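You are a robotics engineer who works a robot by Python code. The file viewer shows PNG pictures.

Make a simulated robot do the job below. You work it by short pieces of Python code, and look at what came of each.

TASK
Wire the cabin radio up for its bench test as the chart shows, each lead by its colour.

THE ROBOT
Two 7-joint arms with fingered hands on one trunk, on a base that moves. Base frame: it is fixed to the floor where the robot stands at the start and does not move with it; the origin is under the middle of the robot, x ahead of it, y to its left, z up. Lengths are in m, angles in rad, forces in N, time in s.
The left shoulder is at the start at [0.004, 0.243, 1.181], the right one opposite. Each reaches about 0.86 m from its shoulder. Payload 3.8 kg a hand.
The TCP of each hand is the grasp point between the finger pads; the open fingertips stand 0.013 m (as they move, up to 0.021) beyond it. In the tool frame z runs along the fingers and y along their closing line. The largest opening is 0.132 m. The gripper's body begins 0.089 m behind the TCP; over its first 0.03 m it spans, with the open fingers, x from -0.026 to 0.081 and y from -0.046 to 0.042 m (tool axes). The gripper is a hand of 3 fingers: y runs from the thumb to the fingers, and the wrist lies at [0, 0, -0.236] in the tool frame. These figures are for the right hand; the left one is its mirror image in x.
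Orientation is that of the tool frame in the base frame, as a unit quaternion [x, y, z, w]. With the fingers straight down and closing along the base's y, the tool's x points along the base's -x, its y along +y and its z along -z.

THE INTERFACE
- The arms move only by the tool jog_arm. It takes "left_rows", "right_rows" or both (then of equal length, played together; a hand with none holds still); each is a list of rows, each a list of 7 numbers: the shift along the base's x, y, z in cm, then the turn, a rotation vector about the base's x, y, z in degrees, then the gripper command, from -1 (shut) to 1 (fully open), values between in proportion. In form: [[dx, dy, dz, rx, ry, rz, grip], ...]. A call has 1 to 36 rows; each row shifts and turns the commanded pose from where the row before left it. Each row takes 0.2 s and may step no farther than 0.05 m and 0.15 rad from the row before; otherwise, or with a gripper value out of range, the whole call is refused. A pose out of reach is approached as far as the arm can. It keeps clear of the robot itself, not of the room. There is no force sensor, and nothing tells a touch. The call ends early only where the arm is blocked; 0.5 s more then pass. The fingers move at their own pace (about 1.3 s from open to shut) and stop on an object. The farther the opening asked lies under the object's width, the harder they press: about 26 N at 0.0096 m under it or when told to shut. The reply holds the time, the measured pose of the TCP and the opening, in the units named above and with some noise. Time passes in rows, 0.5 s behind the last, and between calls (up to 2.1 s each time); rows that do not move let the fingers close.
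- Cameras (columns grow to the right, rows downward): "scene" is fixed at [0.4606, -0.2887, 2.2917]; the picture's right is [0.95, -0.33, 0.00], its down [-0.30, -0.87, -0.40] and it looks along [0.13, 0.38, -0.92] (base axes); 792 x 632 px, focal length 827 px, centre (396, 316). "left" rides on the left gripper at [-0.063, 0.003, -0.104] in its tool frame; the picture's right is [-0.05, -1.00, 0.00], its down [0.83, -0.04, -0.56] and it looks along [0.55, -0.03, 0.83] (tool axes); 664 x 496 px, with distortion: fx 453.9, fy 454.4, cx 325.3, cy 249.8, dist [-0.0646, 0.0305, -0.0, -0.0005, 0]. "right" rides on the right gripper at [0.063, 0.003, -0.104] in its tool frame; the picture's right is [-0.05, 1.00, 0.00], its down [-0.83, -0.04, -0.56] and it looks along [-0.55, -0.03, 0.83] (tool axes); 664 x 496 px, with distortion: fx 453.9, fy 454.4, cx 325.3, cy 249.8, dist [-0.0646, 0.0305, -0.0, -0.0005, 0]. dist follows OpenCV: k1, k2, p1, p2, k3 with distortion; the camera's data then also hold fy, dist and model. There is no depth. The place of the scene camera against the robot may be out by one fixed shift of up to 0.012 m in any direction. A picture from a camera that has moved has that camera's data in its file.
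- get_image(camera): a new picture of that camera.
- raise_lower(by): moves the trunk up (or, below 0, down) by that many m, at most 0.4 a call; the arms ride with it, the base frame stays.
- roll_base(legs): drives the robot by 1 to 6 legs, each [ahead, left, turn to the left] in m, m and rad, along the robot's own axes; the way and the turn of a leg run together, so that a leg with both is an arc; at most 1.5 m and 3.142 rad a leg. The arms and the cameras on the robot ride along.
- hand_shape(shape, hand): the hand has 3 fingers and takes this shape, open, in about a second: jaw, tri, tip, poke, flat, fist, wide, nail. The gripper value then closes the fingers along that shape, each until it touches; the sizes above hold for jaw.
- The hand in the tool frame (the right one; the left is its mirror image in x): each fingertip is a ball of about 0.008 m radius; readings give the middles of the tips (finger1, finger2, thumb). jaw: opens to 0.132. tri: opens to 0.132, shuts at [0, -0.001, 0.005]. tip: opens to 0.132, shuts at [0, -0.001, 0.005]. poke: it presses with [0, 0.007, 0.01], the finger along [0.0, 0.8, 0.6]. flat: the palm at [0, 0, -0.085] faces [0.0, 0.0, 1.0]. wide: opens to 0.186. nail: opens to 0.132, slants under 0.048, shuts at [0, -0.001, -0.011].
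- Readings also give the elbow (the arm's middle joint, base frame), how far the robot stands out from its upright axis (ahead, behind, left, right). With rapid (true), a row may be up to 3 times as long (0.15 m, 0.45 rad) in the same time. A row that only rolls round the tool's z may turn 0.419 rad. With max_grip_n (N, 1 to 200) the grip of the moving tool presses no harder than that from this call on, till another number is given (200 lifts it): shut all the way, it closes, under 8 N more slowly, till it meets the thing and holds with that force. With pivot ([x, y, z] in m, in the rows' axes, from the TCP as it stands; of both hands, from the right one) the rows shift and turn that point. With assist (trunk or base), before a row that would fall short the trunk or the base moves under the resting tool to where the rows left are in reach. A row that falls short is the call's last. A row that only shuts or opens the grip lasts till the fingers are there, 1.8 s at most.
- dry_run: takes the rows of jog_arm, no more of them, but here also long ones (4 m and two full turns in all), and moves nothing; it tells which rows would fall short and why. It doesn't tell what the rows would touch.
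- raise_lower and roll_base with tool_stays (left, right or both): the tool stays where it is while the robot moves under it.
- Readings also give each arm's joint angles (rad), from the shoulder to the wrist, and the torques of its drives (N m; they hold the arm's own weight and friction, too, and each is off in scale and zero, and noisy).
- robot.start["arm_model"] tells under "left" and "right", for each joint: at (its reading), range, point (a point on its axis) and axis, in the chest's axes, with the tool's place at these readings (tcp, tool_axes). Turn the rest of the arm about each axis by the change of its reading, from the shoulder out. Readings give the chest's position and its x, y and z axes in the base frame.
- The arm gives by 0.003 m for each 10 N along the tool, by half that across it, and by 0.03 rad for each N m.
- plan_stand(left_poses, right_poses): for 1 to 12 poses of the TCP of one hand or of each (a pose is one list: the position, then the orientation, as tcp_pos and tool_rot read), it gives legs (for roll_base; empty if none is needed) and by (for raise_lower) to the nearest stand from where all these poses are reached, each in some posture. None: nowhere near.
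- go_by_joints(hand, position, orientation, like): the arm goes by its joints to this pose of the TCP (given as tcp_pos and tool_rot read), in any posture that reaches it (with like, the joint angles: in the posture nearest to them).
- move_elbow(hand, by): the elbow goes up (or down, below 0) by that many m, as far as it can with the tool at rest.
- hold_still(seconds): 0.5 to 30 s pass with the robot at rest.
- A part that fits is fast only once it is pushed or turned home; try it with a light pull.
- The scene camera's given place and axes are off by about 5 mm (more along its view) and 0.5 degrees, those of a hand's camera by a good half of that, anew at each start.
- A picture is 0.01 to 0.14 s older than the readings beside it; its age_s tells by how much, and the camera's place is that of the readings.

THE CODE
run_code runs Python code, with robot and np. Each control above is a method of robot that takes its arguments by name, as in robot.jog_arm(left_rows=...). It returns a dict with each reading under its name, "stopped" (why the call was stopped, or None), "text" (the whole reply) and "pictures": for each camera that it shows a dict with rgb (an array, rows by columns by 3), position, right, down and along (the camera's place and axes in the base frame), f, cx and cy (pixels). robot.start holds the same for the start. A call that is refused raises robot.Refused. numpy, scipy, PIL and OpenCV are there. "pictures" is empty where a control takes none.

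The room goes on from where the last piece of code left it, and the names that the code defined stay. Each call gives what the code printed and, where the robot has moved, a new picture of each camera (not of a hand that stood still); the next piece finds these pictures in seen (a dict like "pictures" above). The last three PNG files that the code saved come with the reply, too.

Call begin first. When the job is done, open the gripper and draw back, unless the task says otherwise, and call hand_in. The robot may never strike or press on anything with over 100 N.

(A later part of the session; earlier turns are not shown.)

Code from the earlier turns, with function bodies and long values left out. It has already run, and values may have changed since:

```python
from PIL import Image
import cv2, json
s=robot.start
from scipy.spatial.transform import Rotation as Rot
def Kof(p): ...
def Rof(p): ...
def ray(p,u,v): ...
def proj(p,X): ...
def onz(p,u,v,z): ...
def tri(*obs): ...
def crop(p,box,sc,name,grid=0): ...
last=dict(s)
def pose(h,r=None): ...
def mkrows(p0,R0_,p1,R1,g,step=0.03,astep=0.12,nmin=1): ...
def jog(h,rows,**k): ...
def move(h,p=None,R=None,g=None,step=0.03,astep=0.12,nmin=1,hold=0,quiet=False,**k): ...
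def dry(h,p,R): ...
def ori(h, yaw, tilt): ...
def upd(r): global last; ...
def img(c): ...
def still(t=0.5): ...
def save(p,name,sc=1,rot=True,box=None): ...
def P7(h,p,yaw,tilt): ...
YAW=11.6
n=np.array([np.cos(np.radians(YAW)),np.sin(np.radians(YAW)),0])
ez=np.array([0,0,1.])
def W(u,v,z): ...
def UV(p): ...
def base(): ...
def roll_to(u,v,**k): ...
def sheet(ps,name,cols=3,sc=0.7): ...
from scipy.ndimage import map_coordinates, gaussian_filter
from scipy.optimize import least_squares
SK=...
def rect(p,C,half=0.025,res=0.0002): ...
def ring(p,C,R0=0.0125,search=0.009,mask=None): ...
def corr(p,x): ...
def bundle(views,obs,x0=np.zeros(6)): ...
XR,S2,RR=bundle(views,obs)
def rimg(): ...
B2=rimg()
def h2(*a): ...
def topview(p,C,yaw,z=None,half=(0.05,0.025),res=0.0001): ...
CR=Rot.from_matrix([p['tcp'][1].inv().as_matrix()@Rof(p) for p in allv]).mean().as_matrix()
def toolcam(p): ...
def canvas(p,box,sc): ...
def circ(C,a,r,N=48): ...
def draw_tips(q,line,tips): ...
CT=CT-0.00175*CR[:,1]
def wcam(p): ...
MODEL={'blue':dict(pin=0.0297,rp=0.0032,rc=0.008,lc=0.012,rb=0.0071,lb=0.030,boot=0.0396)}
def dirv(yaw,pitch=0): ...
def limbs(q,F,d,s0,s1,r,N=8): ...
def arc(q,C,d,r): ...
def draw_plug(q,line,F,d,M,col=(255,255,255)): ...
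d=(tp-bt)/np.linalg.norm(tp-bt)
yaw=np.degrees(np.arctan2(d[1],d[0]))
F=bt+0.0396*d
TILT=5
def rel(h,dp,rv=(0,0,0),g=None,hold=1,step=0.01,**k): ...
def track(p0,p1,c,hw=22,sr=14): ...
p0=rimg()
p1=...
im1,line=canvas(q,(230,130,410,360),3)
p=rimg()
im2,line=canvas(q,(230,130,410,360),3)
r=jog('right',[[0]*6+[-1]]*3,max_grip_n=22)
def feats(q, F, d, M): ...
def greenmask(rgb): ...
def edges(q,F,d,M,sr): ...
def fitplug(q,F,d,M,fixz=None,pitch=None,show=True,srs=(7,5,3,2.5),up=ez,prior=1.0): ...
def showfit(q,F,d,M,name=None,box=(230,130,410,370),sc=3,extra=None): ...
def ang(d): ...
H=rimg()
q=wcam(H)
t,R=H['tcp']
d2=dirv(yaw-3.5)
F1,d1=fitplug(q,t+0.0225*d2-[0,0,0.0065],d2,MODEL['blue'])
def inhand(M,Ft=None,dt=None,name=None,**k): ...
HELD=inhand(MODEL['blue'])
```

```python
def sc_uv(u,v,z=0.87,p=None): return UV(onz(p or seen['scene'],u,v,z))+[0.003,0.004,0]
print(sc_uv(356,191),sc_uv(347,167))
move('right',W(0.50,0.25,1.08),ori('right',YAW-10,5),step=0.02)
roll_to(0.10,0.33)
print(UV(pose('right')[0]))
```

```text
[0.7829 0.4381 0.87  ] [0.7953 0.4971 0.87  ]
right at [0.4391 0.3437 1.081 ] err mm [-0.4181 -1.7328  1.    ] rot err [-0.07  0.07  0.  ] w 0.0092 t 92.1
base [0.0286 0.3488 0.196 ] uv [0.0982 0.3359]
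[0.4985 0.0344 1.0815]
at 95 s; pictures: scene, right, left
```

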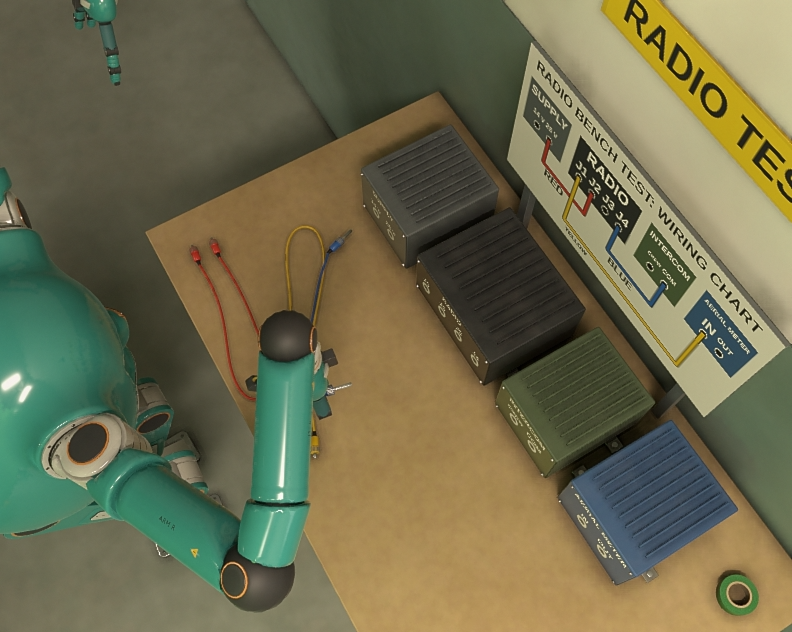

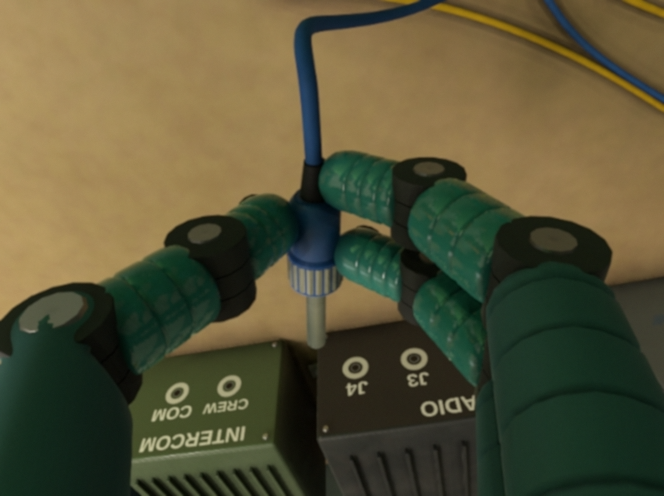

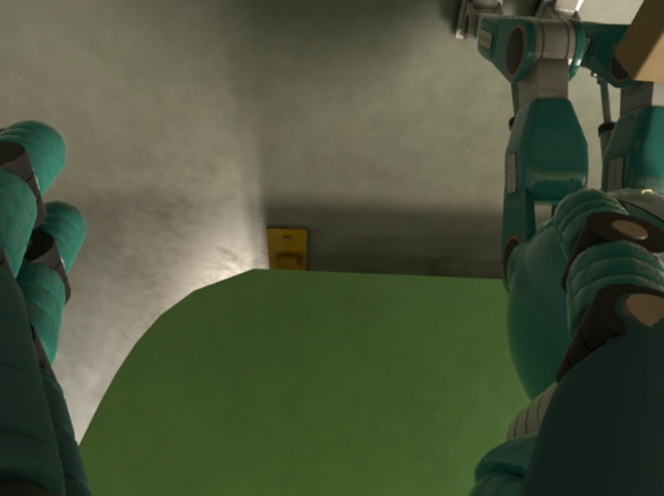

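```python
move('right',W(0.64,0.045,1.02),ori('right',YAW,5),step=0.02)
roll_to(0.10,0.11)
HELD=inhand(MODEL['blue'])
def alignR(dt):
    # hand orientation that points the held plug along the socket axis, nearest to the nominal one
    R0_=ori('right',YAW,TILT); dw=R0_.apply(dt); ax=np.cross(dw,n); 
    return Rot.from_rotvec(ax/max(np.linalg.norm(ax),1e-9)*np.arcsin(np.linalg.norm(ax)))*R0_
def pre(sock,M,gap,dz=0):
    R=alignR(HELD[1]); tip=HELD[0]+M['pin']*HELD[1]
    return SK[sock]-gap*n+dz*ez-R.apply(tip),R
P_,R_=pre('COM',MODEL['blue'],0.03)
print(UV(P_),dry('right',P_+0.06*n,R_))
move('right',P_,R_,step=0.02,hold=3)
HELD=inhand(MODEL['blue'])
```

```text
right at [0.6187 0.1711 1.0197] err mm [ 0.8203 -1.6708 -0.3   ] rot err [-0.05  0.04  0.  ] w 0.0092 t 97.8
base [0.0778 0.1245 0.19  ] uv [0.1012 0.1063]
fit n 48 rms 0.72 {0: -0.1, 1: -0.2, 3: -0.0, 10: 0.0, 11: -0.1, 12: 0.1, 20: -0.0}
in hand F [-21.7866  -2.0633   6.9243] d [-0.9965 -0.0456  0.0701] world [-2.6095  1.05  ] w 0.0092
[ 0.6985 -0.1777  0.918 ] every row is in reach
right fingertips at the last pose, as now bent (base frame): [[0.765, -0.015, 0.912], [0.788, -0.007, 0.914], [0.782, -0.034, 0.915]]
right at [ 0.72   -0.0347  0.9182] err mm [ 0.0515 -1.0439  0.1888] rot err [-0.27 -0.17 -0.09] w 0.0092 t 102.4
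fit n 48 rms 0.75 {0: 0.2, 1: -0.2, 3: 0.0, 10: 0.0, 11: -0.2, 12: 0.1, 20: -0.1}
in hand F [-23.2058  -2.0758   8.8857] d [-0.9971 -0.0482  0.0583] world [-0.2304  0.7906] w 0.0092
at 102 s; pictures: scene, right, left
```

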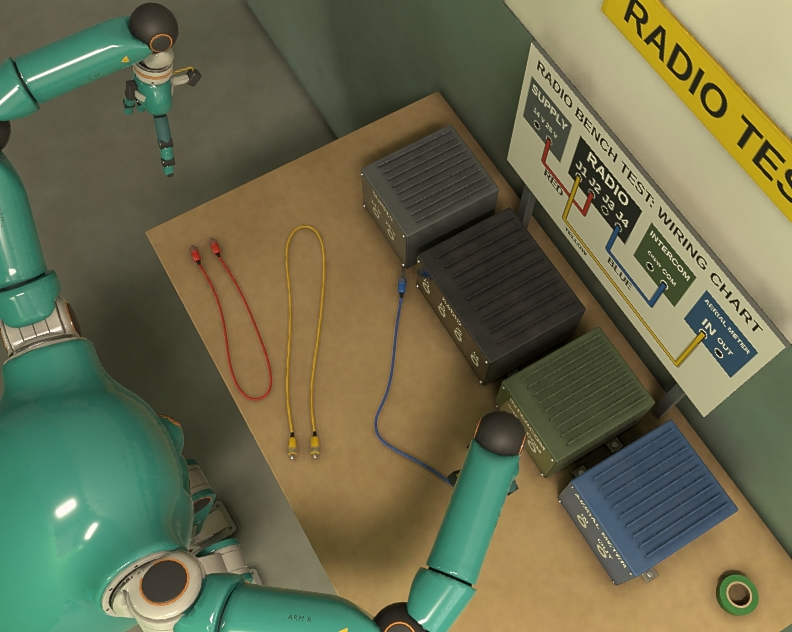

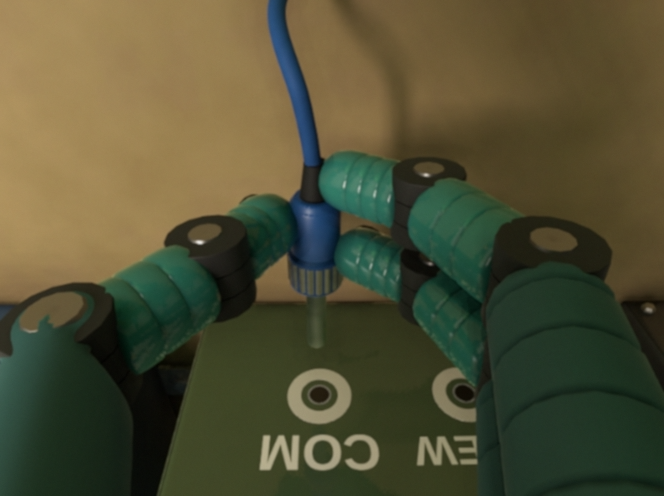

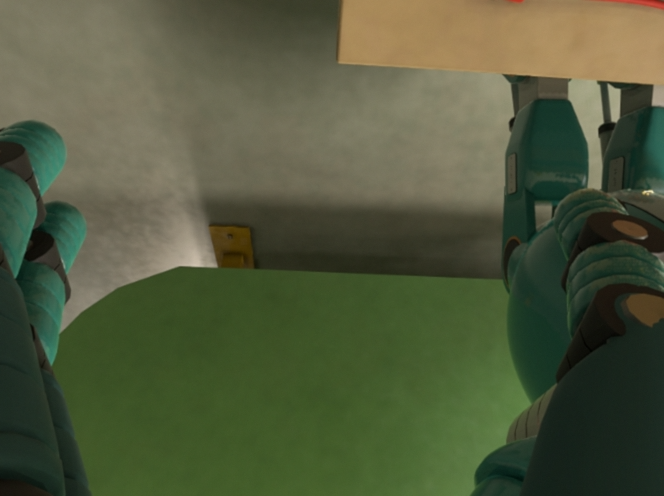

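```python
HELD=(np.array([-0.0222,-0.002,0.0079]),np.array([-0.9965,-0.047,0.069])/np.linalg.norm([-0.9965,-0.047,0.069]))
def sockoff(sock,M,name=None,search=0.006,box=(230,200,410,450)):
    H=rimg(); o=ring(H,SK[sock],R0=RR,search=search)
    Rc=Rof(H)  # camera axes in the world
    F=H['position']+Rc@(CR.T@(HELD[0]-CT)); d=Rc@(CR.T@HELD[1]); tip=F+M['pin']*d
    if o is None: print('no ring'); C=SK[sock]
    else:
        C=o['C']; Cr=H['position']+(C-H['position'])*RR/o['r']
        print('ring inl',o['inl'],'r',round(o['r']*1000,2),'off(plane)',(UV(C-tip)*1000).round(1),'off(radius)',(UV(Cr-tip)*1000).round(1),'axis',(ang(d)-[YAW,0]).round(1),'tcp',(UV(H['tcp'][0])*1000).round(1))
    if name:
        def ex(line): line(circ(C,n,RR),(255,0,0),dots=True); line(circ(C,n,0.0035),(255,0,0),dots=True)
        showfit(H,F,d,M,name,box=box,extra=ex)
    return UV(C-tip),(UV(Cr-tip) if o else None),H
a,b,H=sockoff('COM',MODEL['blue'])
e=(a+b)/2
rel('right',W(e[0]-0.012,e[1],e[2]),hold=2)
a,b,H=sockoff('COM',MODEL['blue'],'a.png')
```

```text
ring inl 72 r 12.22 off(plane) [28.3  0.6  0.6] off(radius) [29.8  0.6 -0.5] axis [-0.2  0.3] tcp [ 698.3 -178.8  918.2]
ring inl 66 r 12.15 off(plane) [11.1  0.5  1.5] off(radius) [13.2  0.4 -0.1] axis [-0.3  0.3] tcp [ 714.5 -177.   917.4]
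at 103 s; pictures: scene, right, a.png
```

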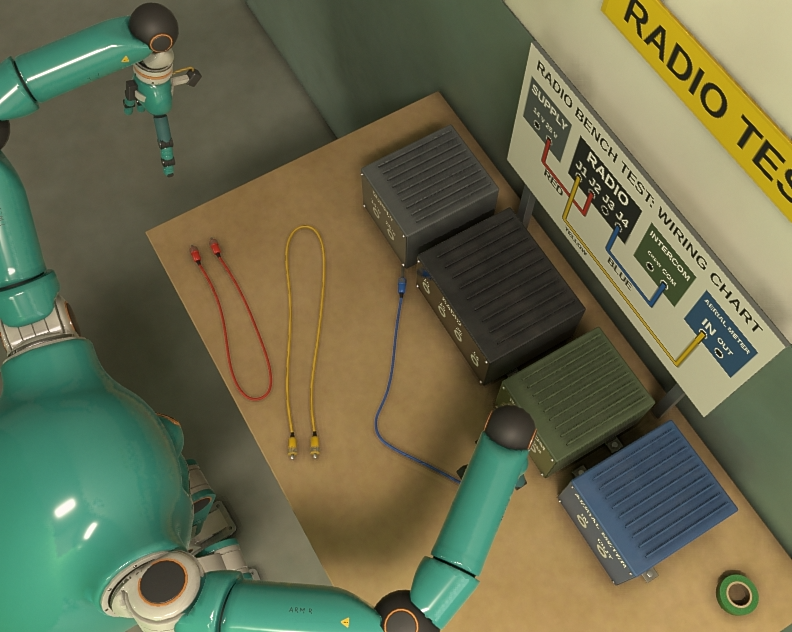

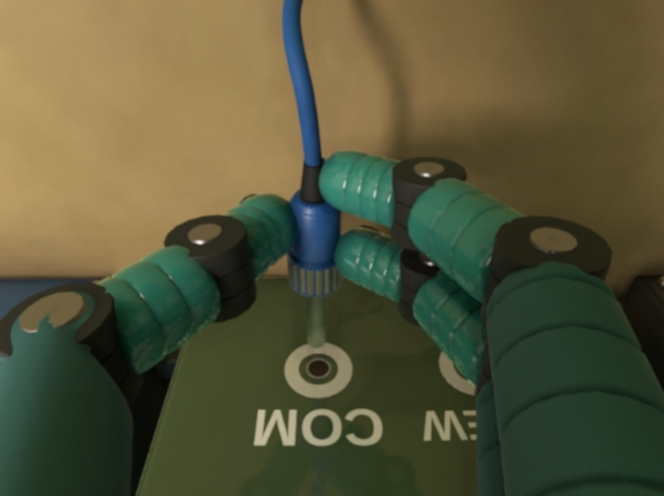

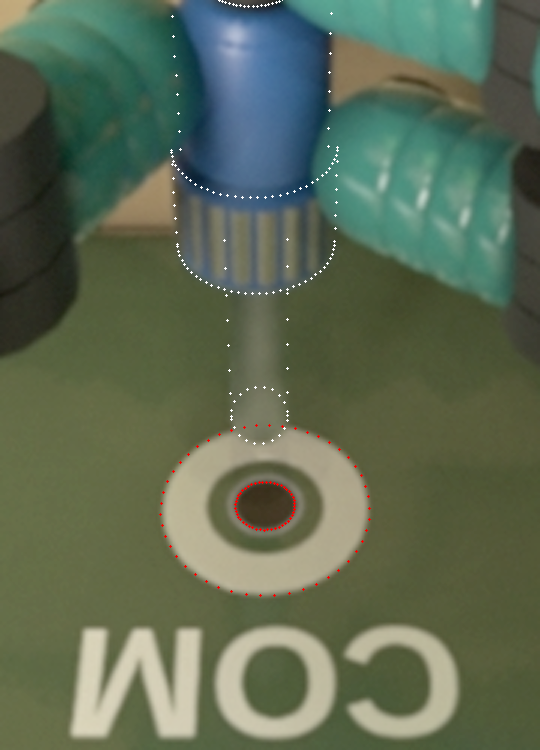

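```python
AM=s['arm_model']
def jac(h,r=None):
    r=r or last; A=AM[h]; qd=np.array(r[h+'_joint angles'])-A['at']
    Rc=np.array(r['chest axes']).T; pc=np.array(r['chest position'])
    Rm=np.eye(3); tm=np.zeros(3); ax=[];pt=[]
    for i in range(7):
        a=np.array(A['axis'][i]); p=np.array(A['point'][i]); ax.append(Rm@a); pt.append(Rm@p+tm)
        Ri=Rot.from_rotvec(a*qd[i]).as_matrix(); tm=tm+Rm@(p-Ri@p); Rm=Rm@Ri
    t=Rm@np.array(A['tcp'])+tm
    return np.array([Rc@np.cross(a,t-p) for a,p in zip(ax,pt)]), Rc@t+pc
print(jac('right')[1],pose('right')[0])
def force(tau0,h='right'):
    J,_=jac(h); w=np.array([1/.5,1/.5,1/.4,1/.3,1/.1,1/.1,1/.1])
    dt=np.array(last[h+'_joint torques'])-tau0
    return UV(np.linalg.lstsq(J*w[:,None],dt*w,rcond=None)[0])  # force that the hand puts on the world
def tau(h='right'): return np.array(last[h+'_joint torques'])
rel('right',W(0.007,0.0004,0.0007),hold=2,step=0.004)
T0=tau(); H0=rimg(); ims=[]
for i in range(4):
    rel('right',W(0.002,0,0),hold=1)
    a,b,H=sockoff('COM',MODEL['blue']); f=force(T0)
    print('   force',f.round(1),'plug shift',track(H0,H,(314,280),hw=16,sr=8))
    ims.append(canvas(H,(265,250,365,400),3)[0])
    if np.linalg.norm(f)>8: break
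Image.fromarray(np.hstack(ims)).save('a.png')
```

```text
[ 0.7356 -0.0315  0.9178] [ 0.7355 -0.0297  0.9174]
ring inl 61 r 12.27 off(plane) [ 2.6 -0.2 -0.3] off(radius) [ 3.4 -0.2 -0.9] axis [-0.3  0.1] tcp [ 724.6 -177.5  917.4]
   force [-1.  -0.   1.2] plug shift [0. 0.]
ring inl 61 r 12.16 off(plane) [-0.4 -0.1  0.7] off(radius) [ 1.5 -0.1 -0.9] axis [-0.2  0.1] tcp [ 726.2 -177.2  917.1]
   force [-0.2 -0.1  0.9] plug shift [0. 0.]
ring inl 61 r 12.22 off(plane) [-1.8 -0.2 -0.2] off(radius) [-0.6 -0.2 -1.2] axis [-0.2  0.2] tcp [ 728.2 -177.4  918.3]
   force [-0.1 -0.3  1. ] plug shift [0. 0.]
ring inl 57 r 12.27 off(plane) [-3.8 -0.1 -0.6] off(radius) [-3.  -0.1 -1.3] axis [-0.3  0.2] tcp [ 731.3 -177.7  918.7]
   force [0.1 0.  1. ] plug shift [0. 0.]
at 106 s; pictures: scene, right, a.png
```

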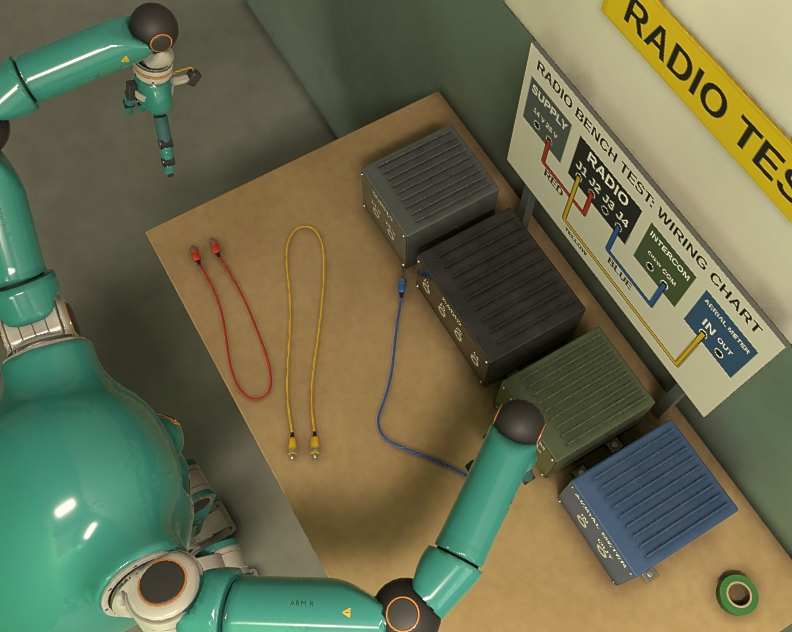

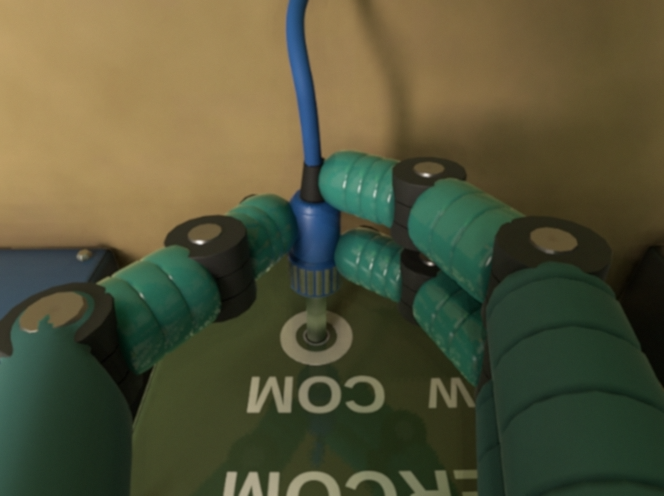

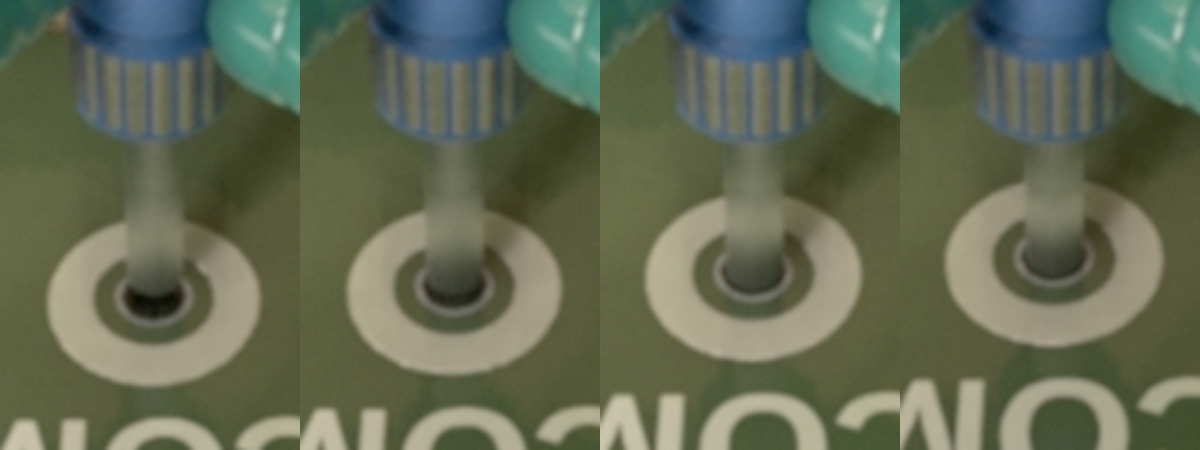

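```python
ims=[]
def feed(sock,M,steps,T0,H0,fmax=12,dz=0,c=(314,280)):
    for i,st in enumerate(steps):
        r=rel('right',W(st,0,dz if i==0 else 0),hold=1); H=rimg(); f=force(T0)
        o=ring(H,SK[sock],R0=RR,search=0.003)
        Rc=Rof(H); F=H['position']+Rc@(CR.T@(HELD[0]-CT))
        print(i,'step',st*1000,'tcp',(UV(pose('right')[0])*1000).round(1),'F',f.round(1),'slip',track(H0,H,c,hw=14,sr=10),'gap',(UV(o['C']-F)*1000).round(1) if o else None,o['uv'].round(1) if o else '',o['inl'] if o else '','w',r['right_width'])
        ims.append(canvas(H,(255,180,375,360),2.5)[0])
        if np.linalg.norm(f)>fmax or r.get('stopped'): break
    return f
f=feed('COM',MODEL['blue'],[0.004]*5+[0.002]*2,T0,H0,dz=-0.0005,c=(314,262))
sheet(ims,'a.png',cols=4,sc=1)
```

```text
0 step 4.0 tcp [ 734.4 -175.9  918. ] F [0.1 0.3 0.3] slip [0. 0.] gap [20.4 -0.5  0.3] [314.6 326.7] 60 w 0.0092
1 step 4.0 tcp [ 738.2 -176.9  918.8] F [3.3 0.6 0.9] slip [-0.25 -0.5 ] gap [18.9 -0.7 -0.3] [314.  322.2] 58 w 0.0092
2 step 4.0 tcp [ 740.4 -177.   919.1] F [3.9 0.9 0.3] slip [-0.25 -0.5 ] gap [16.3 -0.6 -1.5] [313.9 313.7] 55 w 0.0092
3 step 4.0 tcp [ 744.2 -177.3  917.2] F [ 7.5  1.4 -0.7] slip [-0.25 -1.  ] gap [12.9 -0.3  0. ] [314.7 309.8] 53 w 0.0092
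4 step 4.0 tcp [ 745.5 -178.7  919.1] F [14.1  1.5 -2.7] slip [-0.25 -1.75] gap [11.  -0.3 -0.8] [314.5 304. ] 53 w 0.0092
at 109 s; pictures: scene, right, a.png
```

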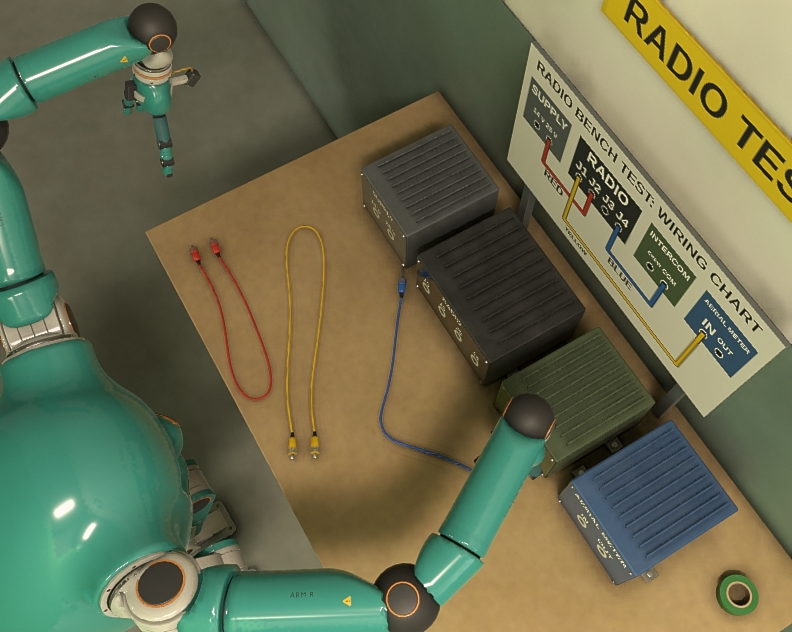

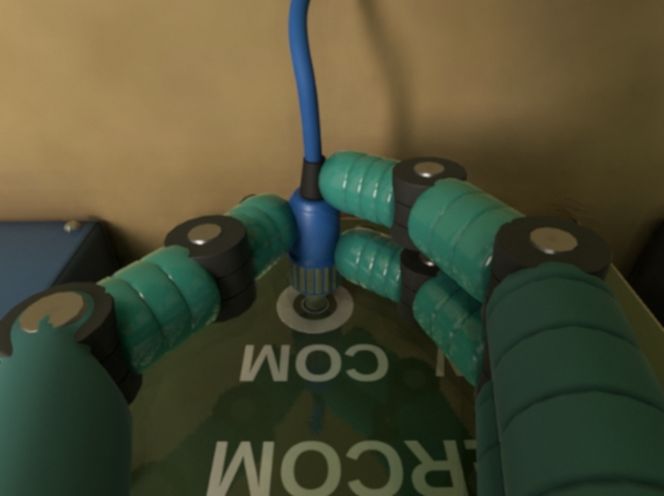

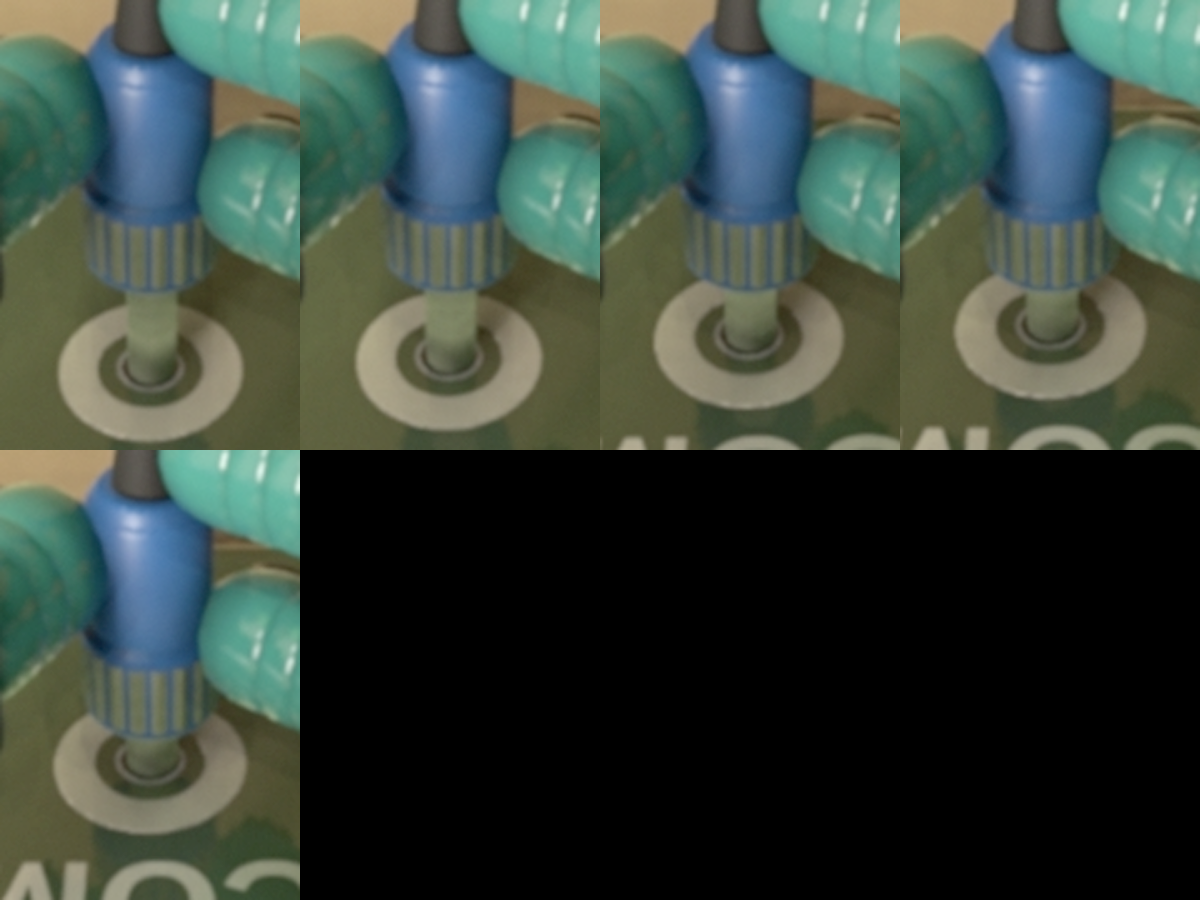

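```python
def axis_now(): return (ang(pose('right')[1].apply(HELD[1]))-[YAW,0]).round(2)
print(axis_now(),last['right_fingertips'],last['right_joint torques'],T0)
H=rimg(); print(ang(Rof(H)@(CR.T@HELD[1]))-[YAW,0])
x=inhand(MODEL['blue']|{'pin':0.015})
still(1.0); print(force(T0),UV(pose('right')[0]),axis_now()); print(last['text'])
```

```text
[-0.17 -0.29] [[0.0115, 0.0103, 0.0043], [-0.0112, 0.0117, 0.0052], [-0.0002, -0.0136, 0.0031]] [16.57, 3.95, 7.93, -1.61, -1.59, 3.22, 0.11] [15.01  6.6   6.72 -0.42 -0.2   0.26  0.2 ]
[-0.2017 -0.3326]
fit n 25 rms 0.47 {0: 0.5, 1: -0.2, 10: 0.0, 11: 0.2, 12: -0.1}
in hand F [-22.5468  -1.8015   7.9251] d [-0.999  -0.0415  0.0184] world [0.1602 2.6098] w 0.0092
[13.1548  1.7053 -1.332 ] [ 0.7456 -0.1787  0.9191] [-0.17 -0.29]
t: 110.3
left_tcp_pos: [0.3388, 0.6658, 1.0961]
left_tool_rot: [-0.095, 0.984, -0.013, -0.15]
left_width: 0.1317
left_shape: jaw
left_fingertips: [[-0.0123, 0.0746, 0.0053], [0.012, 0.0739, 0.0049], [-0.0003, -0.0749, 0.0029]]
left_joint angles: [0.391, 2.318, 0.073, 1.449, -0.84, 1.937, -1.497]
left_joint torques: [5.56, 11.65, 4.35, -3.11, 0.0, 0.27, 0.0]
left_elbow: [0.1198, 0.6215, 1.2856]
right_tcp_pos: [0.7663, -0.0251, 0.9191]
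right_tool_rot: [-0.123, 0.992, 0.001, 0.032]
right_width: 0.0092
right_shape: jaw
right_fingertips: [[0.0115, 0.0103, 0.0043], [-0.0112, 0.0117, 0.0052], [-0.0002, -0.0136, 0.0031]]
right_joint angles: [1.902, 1.056, -1.204, 1.14, 1.585, -1.625, -1.108]
right_joint torques: [17.35, 4.68, 7.82, -1.31, -1.42, 3.11, 0.16]
right_elbow: [0.5076, -0.1944, 1.12]
trunk travel left (down, up): [-0.382, 0.1]
robot x, y, heading: [0.0779, 0.1241, 0.19]
stands out: [0.686, 0.28, 0.563, 0.465]
chest position: [0.1131, 0.1328, 1.0831]
chest axes: [[0.8843, 0.1731, -0.4337], [-0.1921, 0.9814, 0.0001], [0.4256, 0.0832, 0.9011]]
at 110 s; pictures: scene
```

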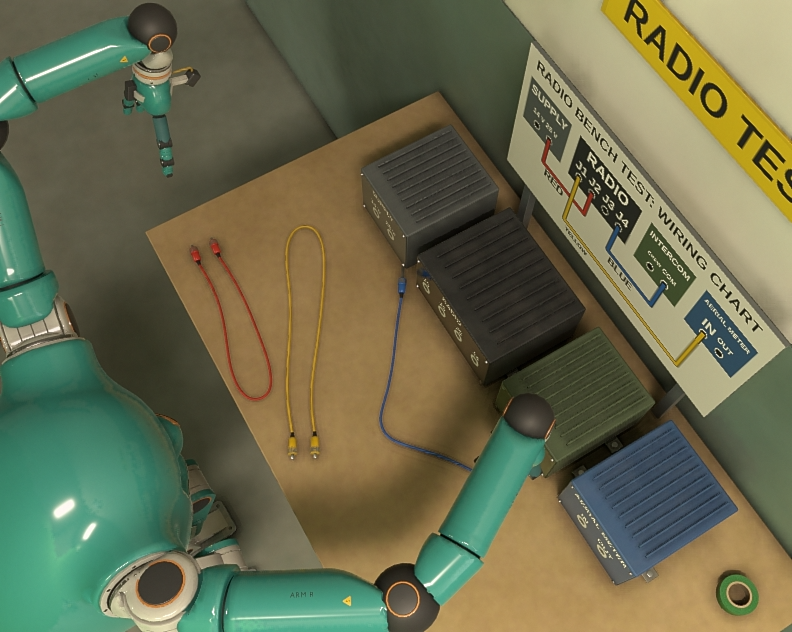

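```python
jog('right',[[0]*6+[-1]]*2,max_grip_n=40)
ims=[]
f=feed('COM',MODEL['blue'],[0.002]*6,T0,H0,fmax=24,c=(314,262))
sheet(ims,'a.png',cols=6,sc=0.8)
```

```text
0 step 2.0 tcp [ 748.5 -177.6  917.6] F [11.8  1.1 -0.6] slip [ 0.25 -1.5 ] gap [ 8.2 -0.3 -1. ] [314.5 296.9] 40 w 0.0091
1 step 2.0 tcp [ 751.3 -177.7  918.2] F [10.8  0.1  0.6] slip [ 0.5 -1.5] gap [ 5.4  0.  -0.7] [315.3 291. ] 35 w 0.0091
2 step 2.0 tcp [ 753.  -176.9  919.9] F [10.4  0.4  0.7] slip [ 0.5  -1.75] gap [ 3.8 -0.1 -1. ] [314.9 286.6] 28 w 0.0093
3 step 2.0 tcp [ 753.5 -177.5  919.1] F [11.3  1.1 -0.5] slip [ 0.5  -1.75] gap [ 4.  -0.1 -1.9] [315.  284.9] 20 w 0.009
4 step 2.0 tcp [ 756.1 -177.9  919.3] F [12.2  0.1  0.5] slip [ 0.5 -2. ] gap None   w 0.0092
5 step 2.0 tcp [ 756.2 -178.   919.3] F [14.5  0.3 -0.6] slip [ 0.75 -2.25] gap None   w 0.0093
at 114 s; pictures: scene, right, a.png
```

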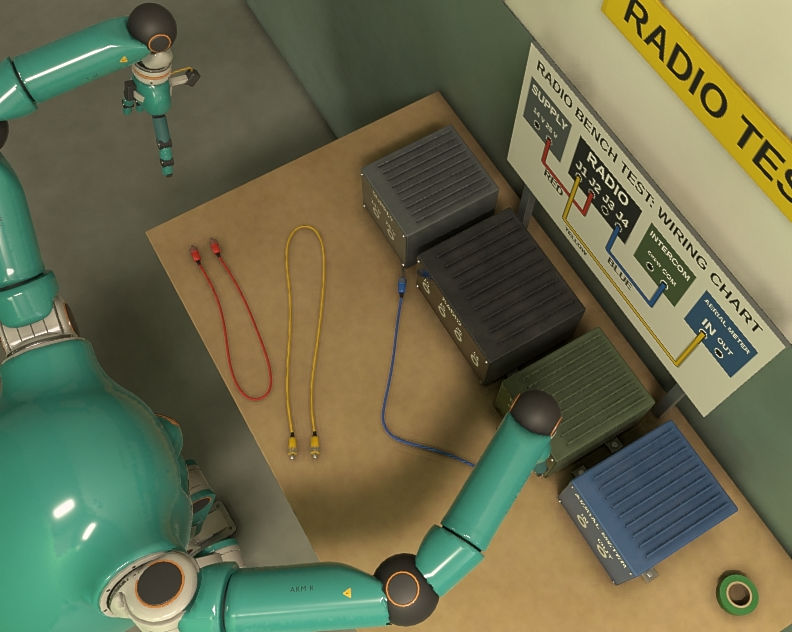

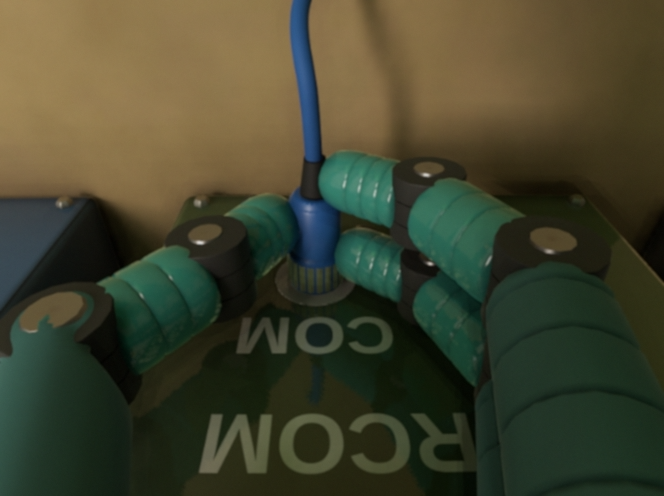

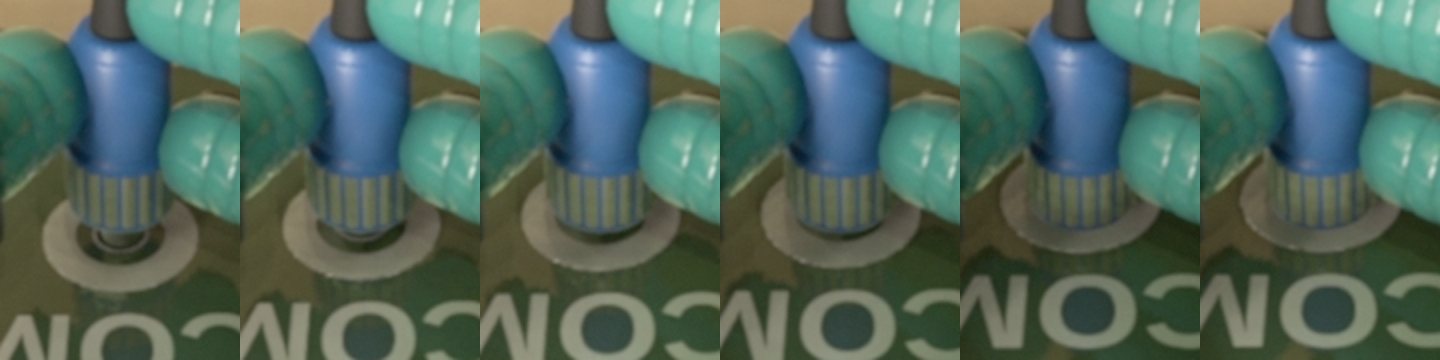

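```python
def home(T0,H0,N=4,st=0.0015,fmax=24,c=(314,262),ct=(270,336)):
    Ha=rimg()
    for i in range(N):
        r=rel('right',W(st,0,0),hold=1); H=rimg(); f=force(T0)
        print(i,'tcp',(UV(pose('right')[0])*1000).round(1),'F',f.round(1),'slip',track(H0,H,c,hw=14,sr=10),'panel',track(Ha,H,ct,hw=20,sr=14),'w',r['right_width'])
        if f[0]>fmax or r.get('stopped'): break
    return H
H=home(T0,H0)
Image.fromarray(canvas(H,(240,170,400,370),5)[0]).save('a.png')
```

```text
0 tcp [ 756.5 -177.9  919.5] F [19.3  0.1 -0.6] slip [ 0.75 -3.  ] panel [ 0. -1.] w 0.0093
1 tcp [ 757.5 -179.   919.5] F [21.8 -0.3 -0.7] slip [ 1.   -3.25] panel [ 0.25 -1.25] w 0.0093
2 tcp [ 757.7 -179.   919.5] F [25.5 -0.4 -1. ] slip [ 1.  -3.5] panel [ 0.25 -1.75] w 0.0093
at 116 s; pictures: scene, a.png
```

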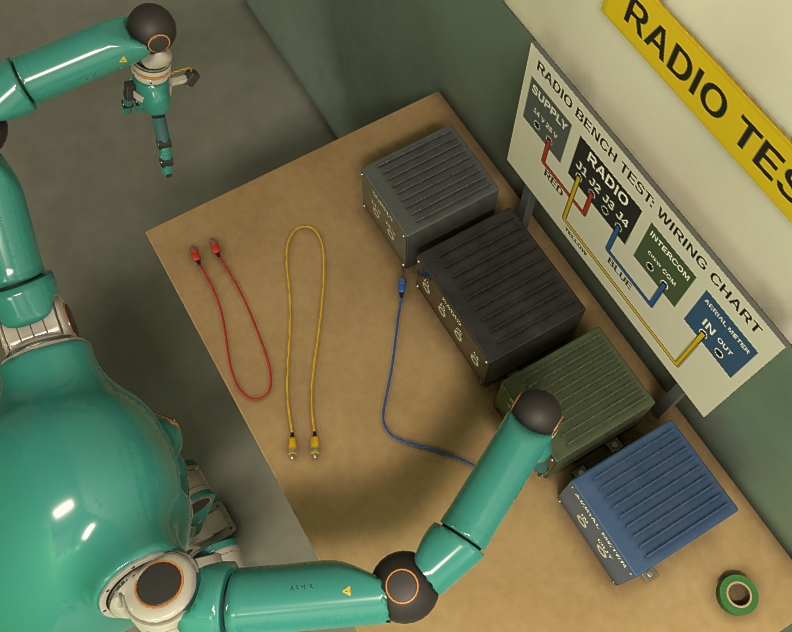

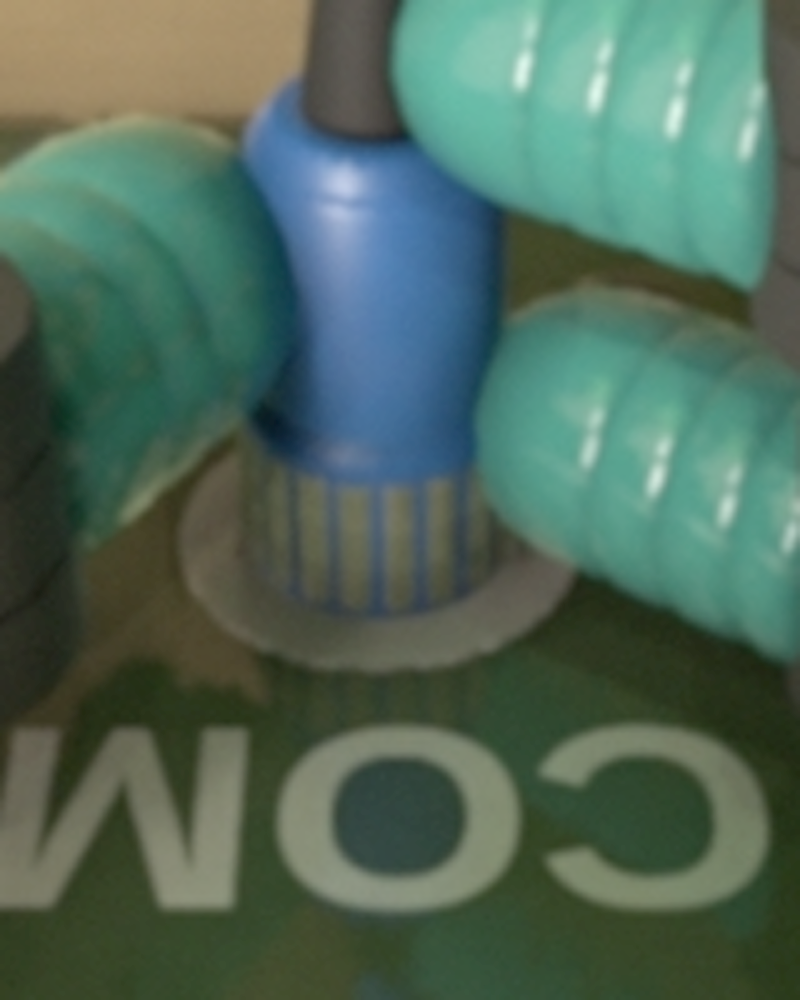

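```python
def unload(T0,target=0.0,N=5):
    for i in range(N):
        f=force(T0)
        if abs(f[0]-target)<1.5: break
        rel('right',W(np.clip((target-f[0])*0.00033,-0.005,0.005),0,0),hold=1)
    return force(T0)
def relpos(Ha,H,c,ct): return track(Ha,H,ct,hw=20,sr=14)-track(Ha,H,c,hw=14,sr=10)
Ha=rimg()
print('unloaded',unload(T0).round(1),relpos(Ha,rimg(),(314,262),(270,336)))
print('pull',unload(T0,-5).round(1),relpos(Ha,rimg(),(314,262),(270,336)))
print('push',unload(T0,18).round(1),relpos(Ha,rimg(),(314,262),(270,336)))
print('unloaded',unload(T0,2).round(1),relpos(Ha,rimg(),(314,262),(270,336)))
r=jog('right',[[0]*6+[-0.58]]*2); print(r['right_width'])
rel('right',W(-0.004,0,0))
H1=rimg()
rel('right',W(-0.008,0,0.035))
```

```text
unloaded [-0.6  2.8 -1.7] [0.25 0.5 ]
pull [-5.6  3.1 -1.3] [0.   1.25]
push [19.1  1.3 -1.8] [-0.25  1.  ]
unloaded [ 3.1  1.9 -1.5] [0. 1.]
0.0291
at 124 s; pictures: scene, right
```

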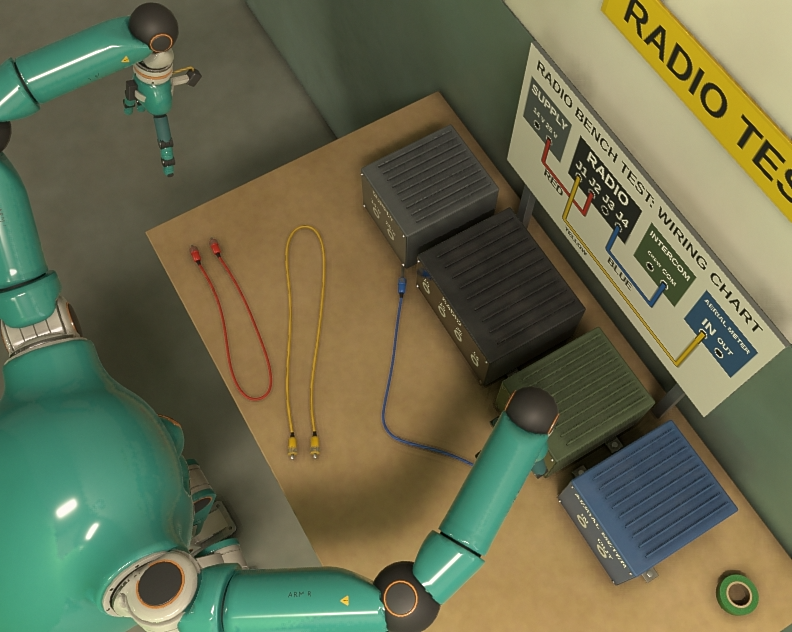

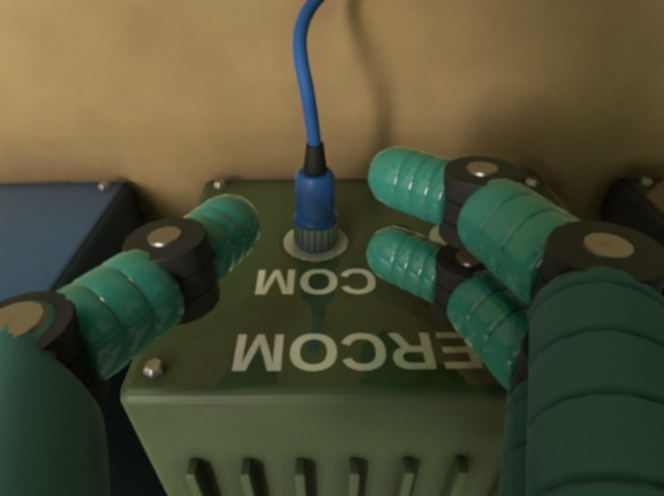

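```python
def inspect(sock,name=None,yaw=80,u=0.752):
    C=UV(SK[sock]); R=ori('right',YAW+yaw,0); p=W(u,C[1]+0.03*np.sign(yaw),1.0)
    t,_=pose('right')
    if t[2]<0.99: move('right',[t[0],t[1],1.0],quiet=True)
    dd=dry('right',p,R)
    if not dd.startswith('every'): print(dd); return
    move('right',p,R,hold=3,quiet=True); H=rimg()
    im=topview(H,SK[sock]-0.015*n,YAW,half=(0.035,0.02),res=0.0001); im=np.clip((im/255.)**0.7*280,0,255).astype(np.uint8)
    if name: Image.fromarray(im).save(name)
    return im
jog('right',[[0]*6+[-0.2]])
im=inspect('COM','a.png')
```

```text
at 129 s; pictures: scene, right, a.png
```

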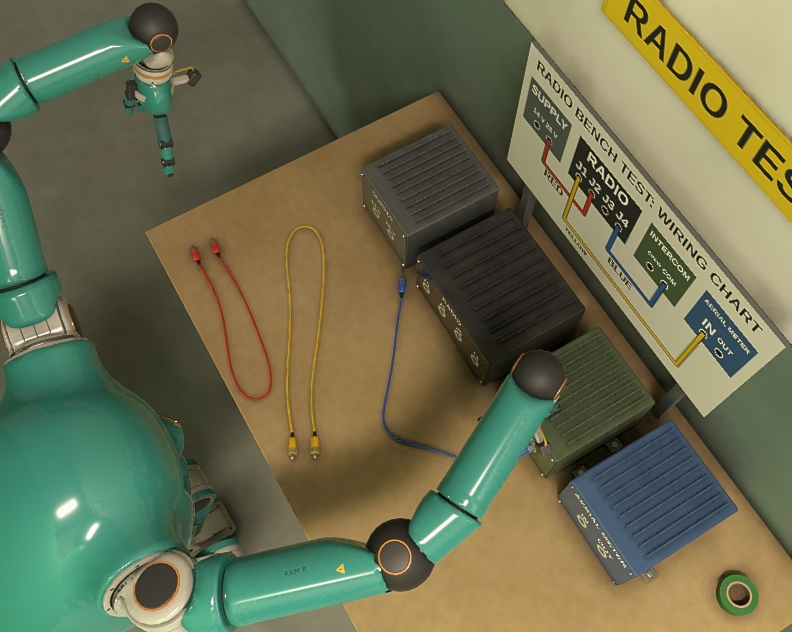

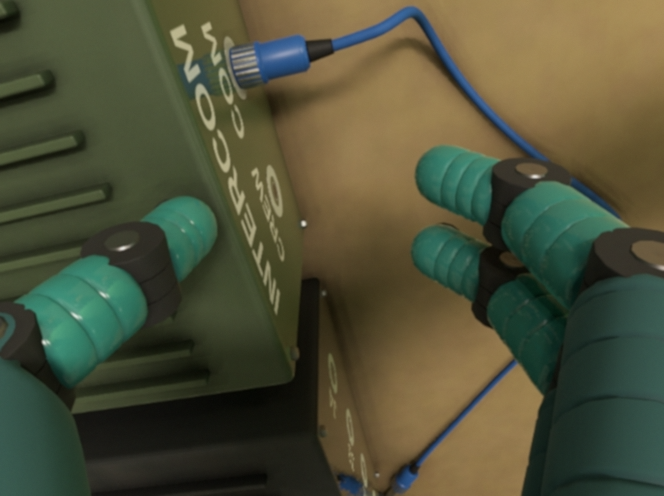

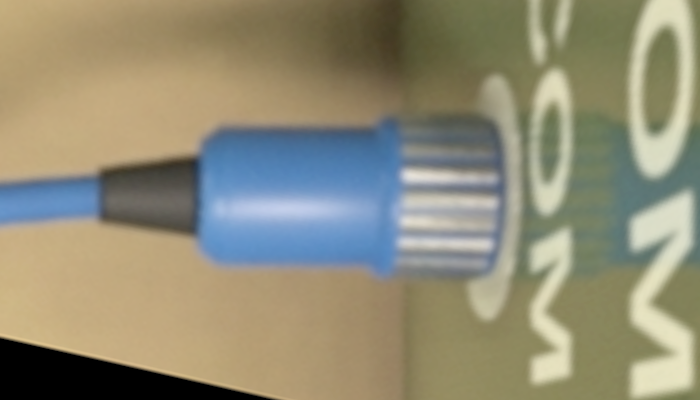

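```python
print(sc_uv(401,297),sc_uv(403,268))
move('right',W(0.68,-0.08,1.02),ori('right',YAW+55,5),quiet=True)
roll_to(0.10,0.34)
move('right',W(0.715,0.19,0.985),ori('right',YAW+55,5),hold=3,g=-0.3)
B3=rimg()
```

```text
[0.7405 0.1906 0.87  ] [0.7753 0.2414 0.87  ]
base [0.0303 0.3488 0.194 ] uv [0.0998 0.3356]
right at [0.6625 0.3298 0.9851] err mm [ 0.3085 -0.09    0.1   ] rot err [-0.08  0.16 -0.36] w 0.0448 t 133.9
at 134 s; pictures: scene, right, left
```

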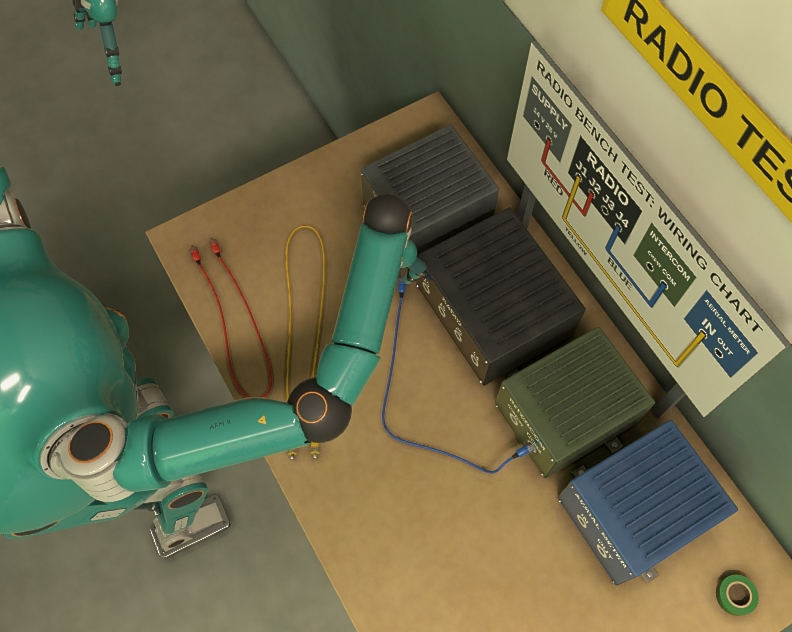

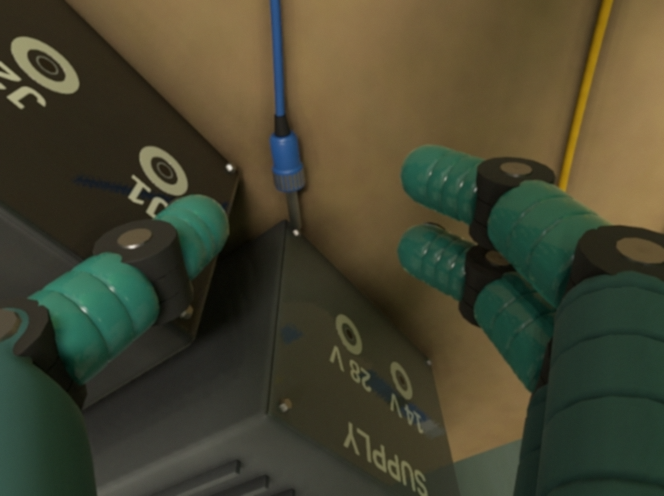

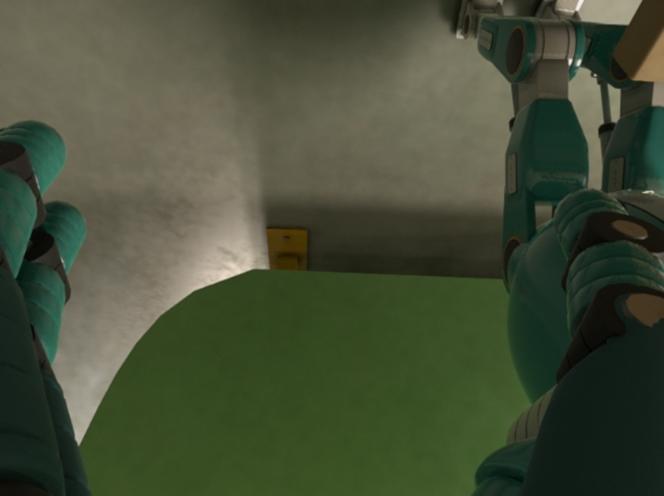

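```python
def tableplug(H,M,boot_uv,tip_uv,zax,name=None):
    q=wcam(H); b=onz(q,*boot_uv,zax); t=onz(q,*tip_uv,zax); d=(t-b)/np.linalg.norm(t-b); F=b+M['boot']*d
    F,d=fitplug(q,F,d,M,fixz=zax,pitch=0.0)
    print('F',UV(F),'yaw rel',ang(d)-[YAW,0])
    if name:
        c=proj(q,F-0.01*d).astype(int); x0=int(np.clip(c[0]-70,0,524)); y0=int(np.clip(c[1]-90,0,316)); showfit(q,F,d,M,name,box=(x0,y0,x0+140,y0+180),sc=4)
    return F,d
F,d=tableplug(B3,MODEL['blue'],(280,116),(296,228),0.8685)
q=wcam(B3); c1=onz(q,276,30,0.864); c0=onz(q,275,0,0.864); print(UV(c1),UV(c0),np.linalg.norm(c0-(F-0.039*d)))
Gc=c0-0.015*d; Gc[2]=0.8755
yawc=ang(c1-c0)[0]; print(yawc-YAW,UV(Gc))
move('right',Gc+[0,0,0.06],ori('right',yawc,0),g=-0.62,hold=1)
move('right',Gc+[0,0,0.012],ori('right',yawc,0),hold=3,step=0.015)
```

```text
fit n 65 rms 0.47 {0: -0.0, 1: 0.0, 3: -0.0, 10: 0.8, 11: -0.2, 12: 0.0, 20: -0.5}
F [0.7612 0.2227 0.8685] yaw rel [56.5986 -0.0016]
[0.7163 0.1609 0.864 ] [0.7085 0.1515 0.864 ] 0.04985688038779983
50.35852162522544 [0.7003 0.139  0.8755]
right at [0.659  0.2758 0.9368] err mm [ 0.994  -1.1947  1.3   ] rot err [ 0.12 -0.2   0.56] w 0.0244 t 135.1
right at [0.6594 0.2776 0.8858] err mm [ 1.394   0.6053 -1.7   ] rot err [ 0.12 -0.2   0.05] w 0.025 t 136.5
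at 137 s; pictures: scene, right
```

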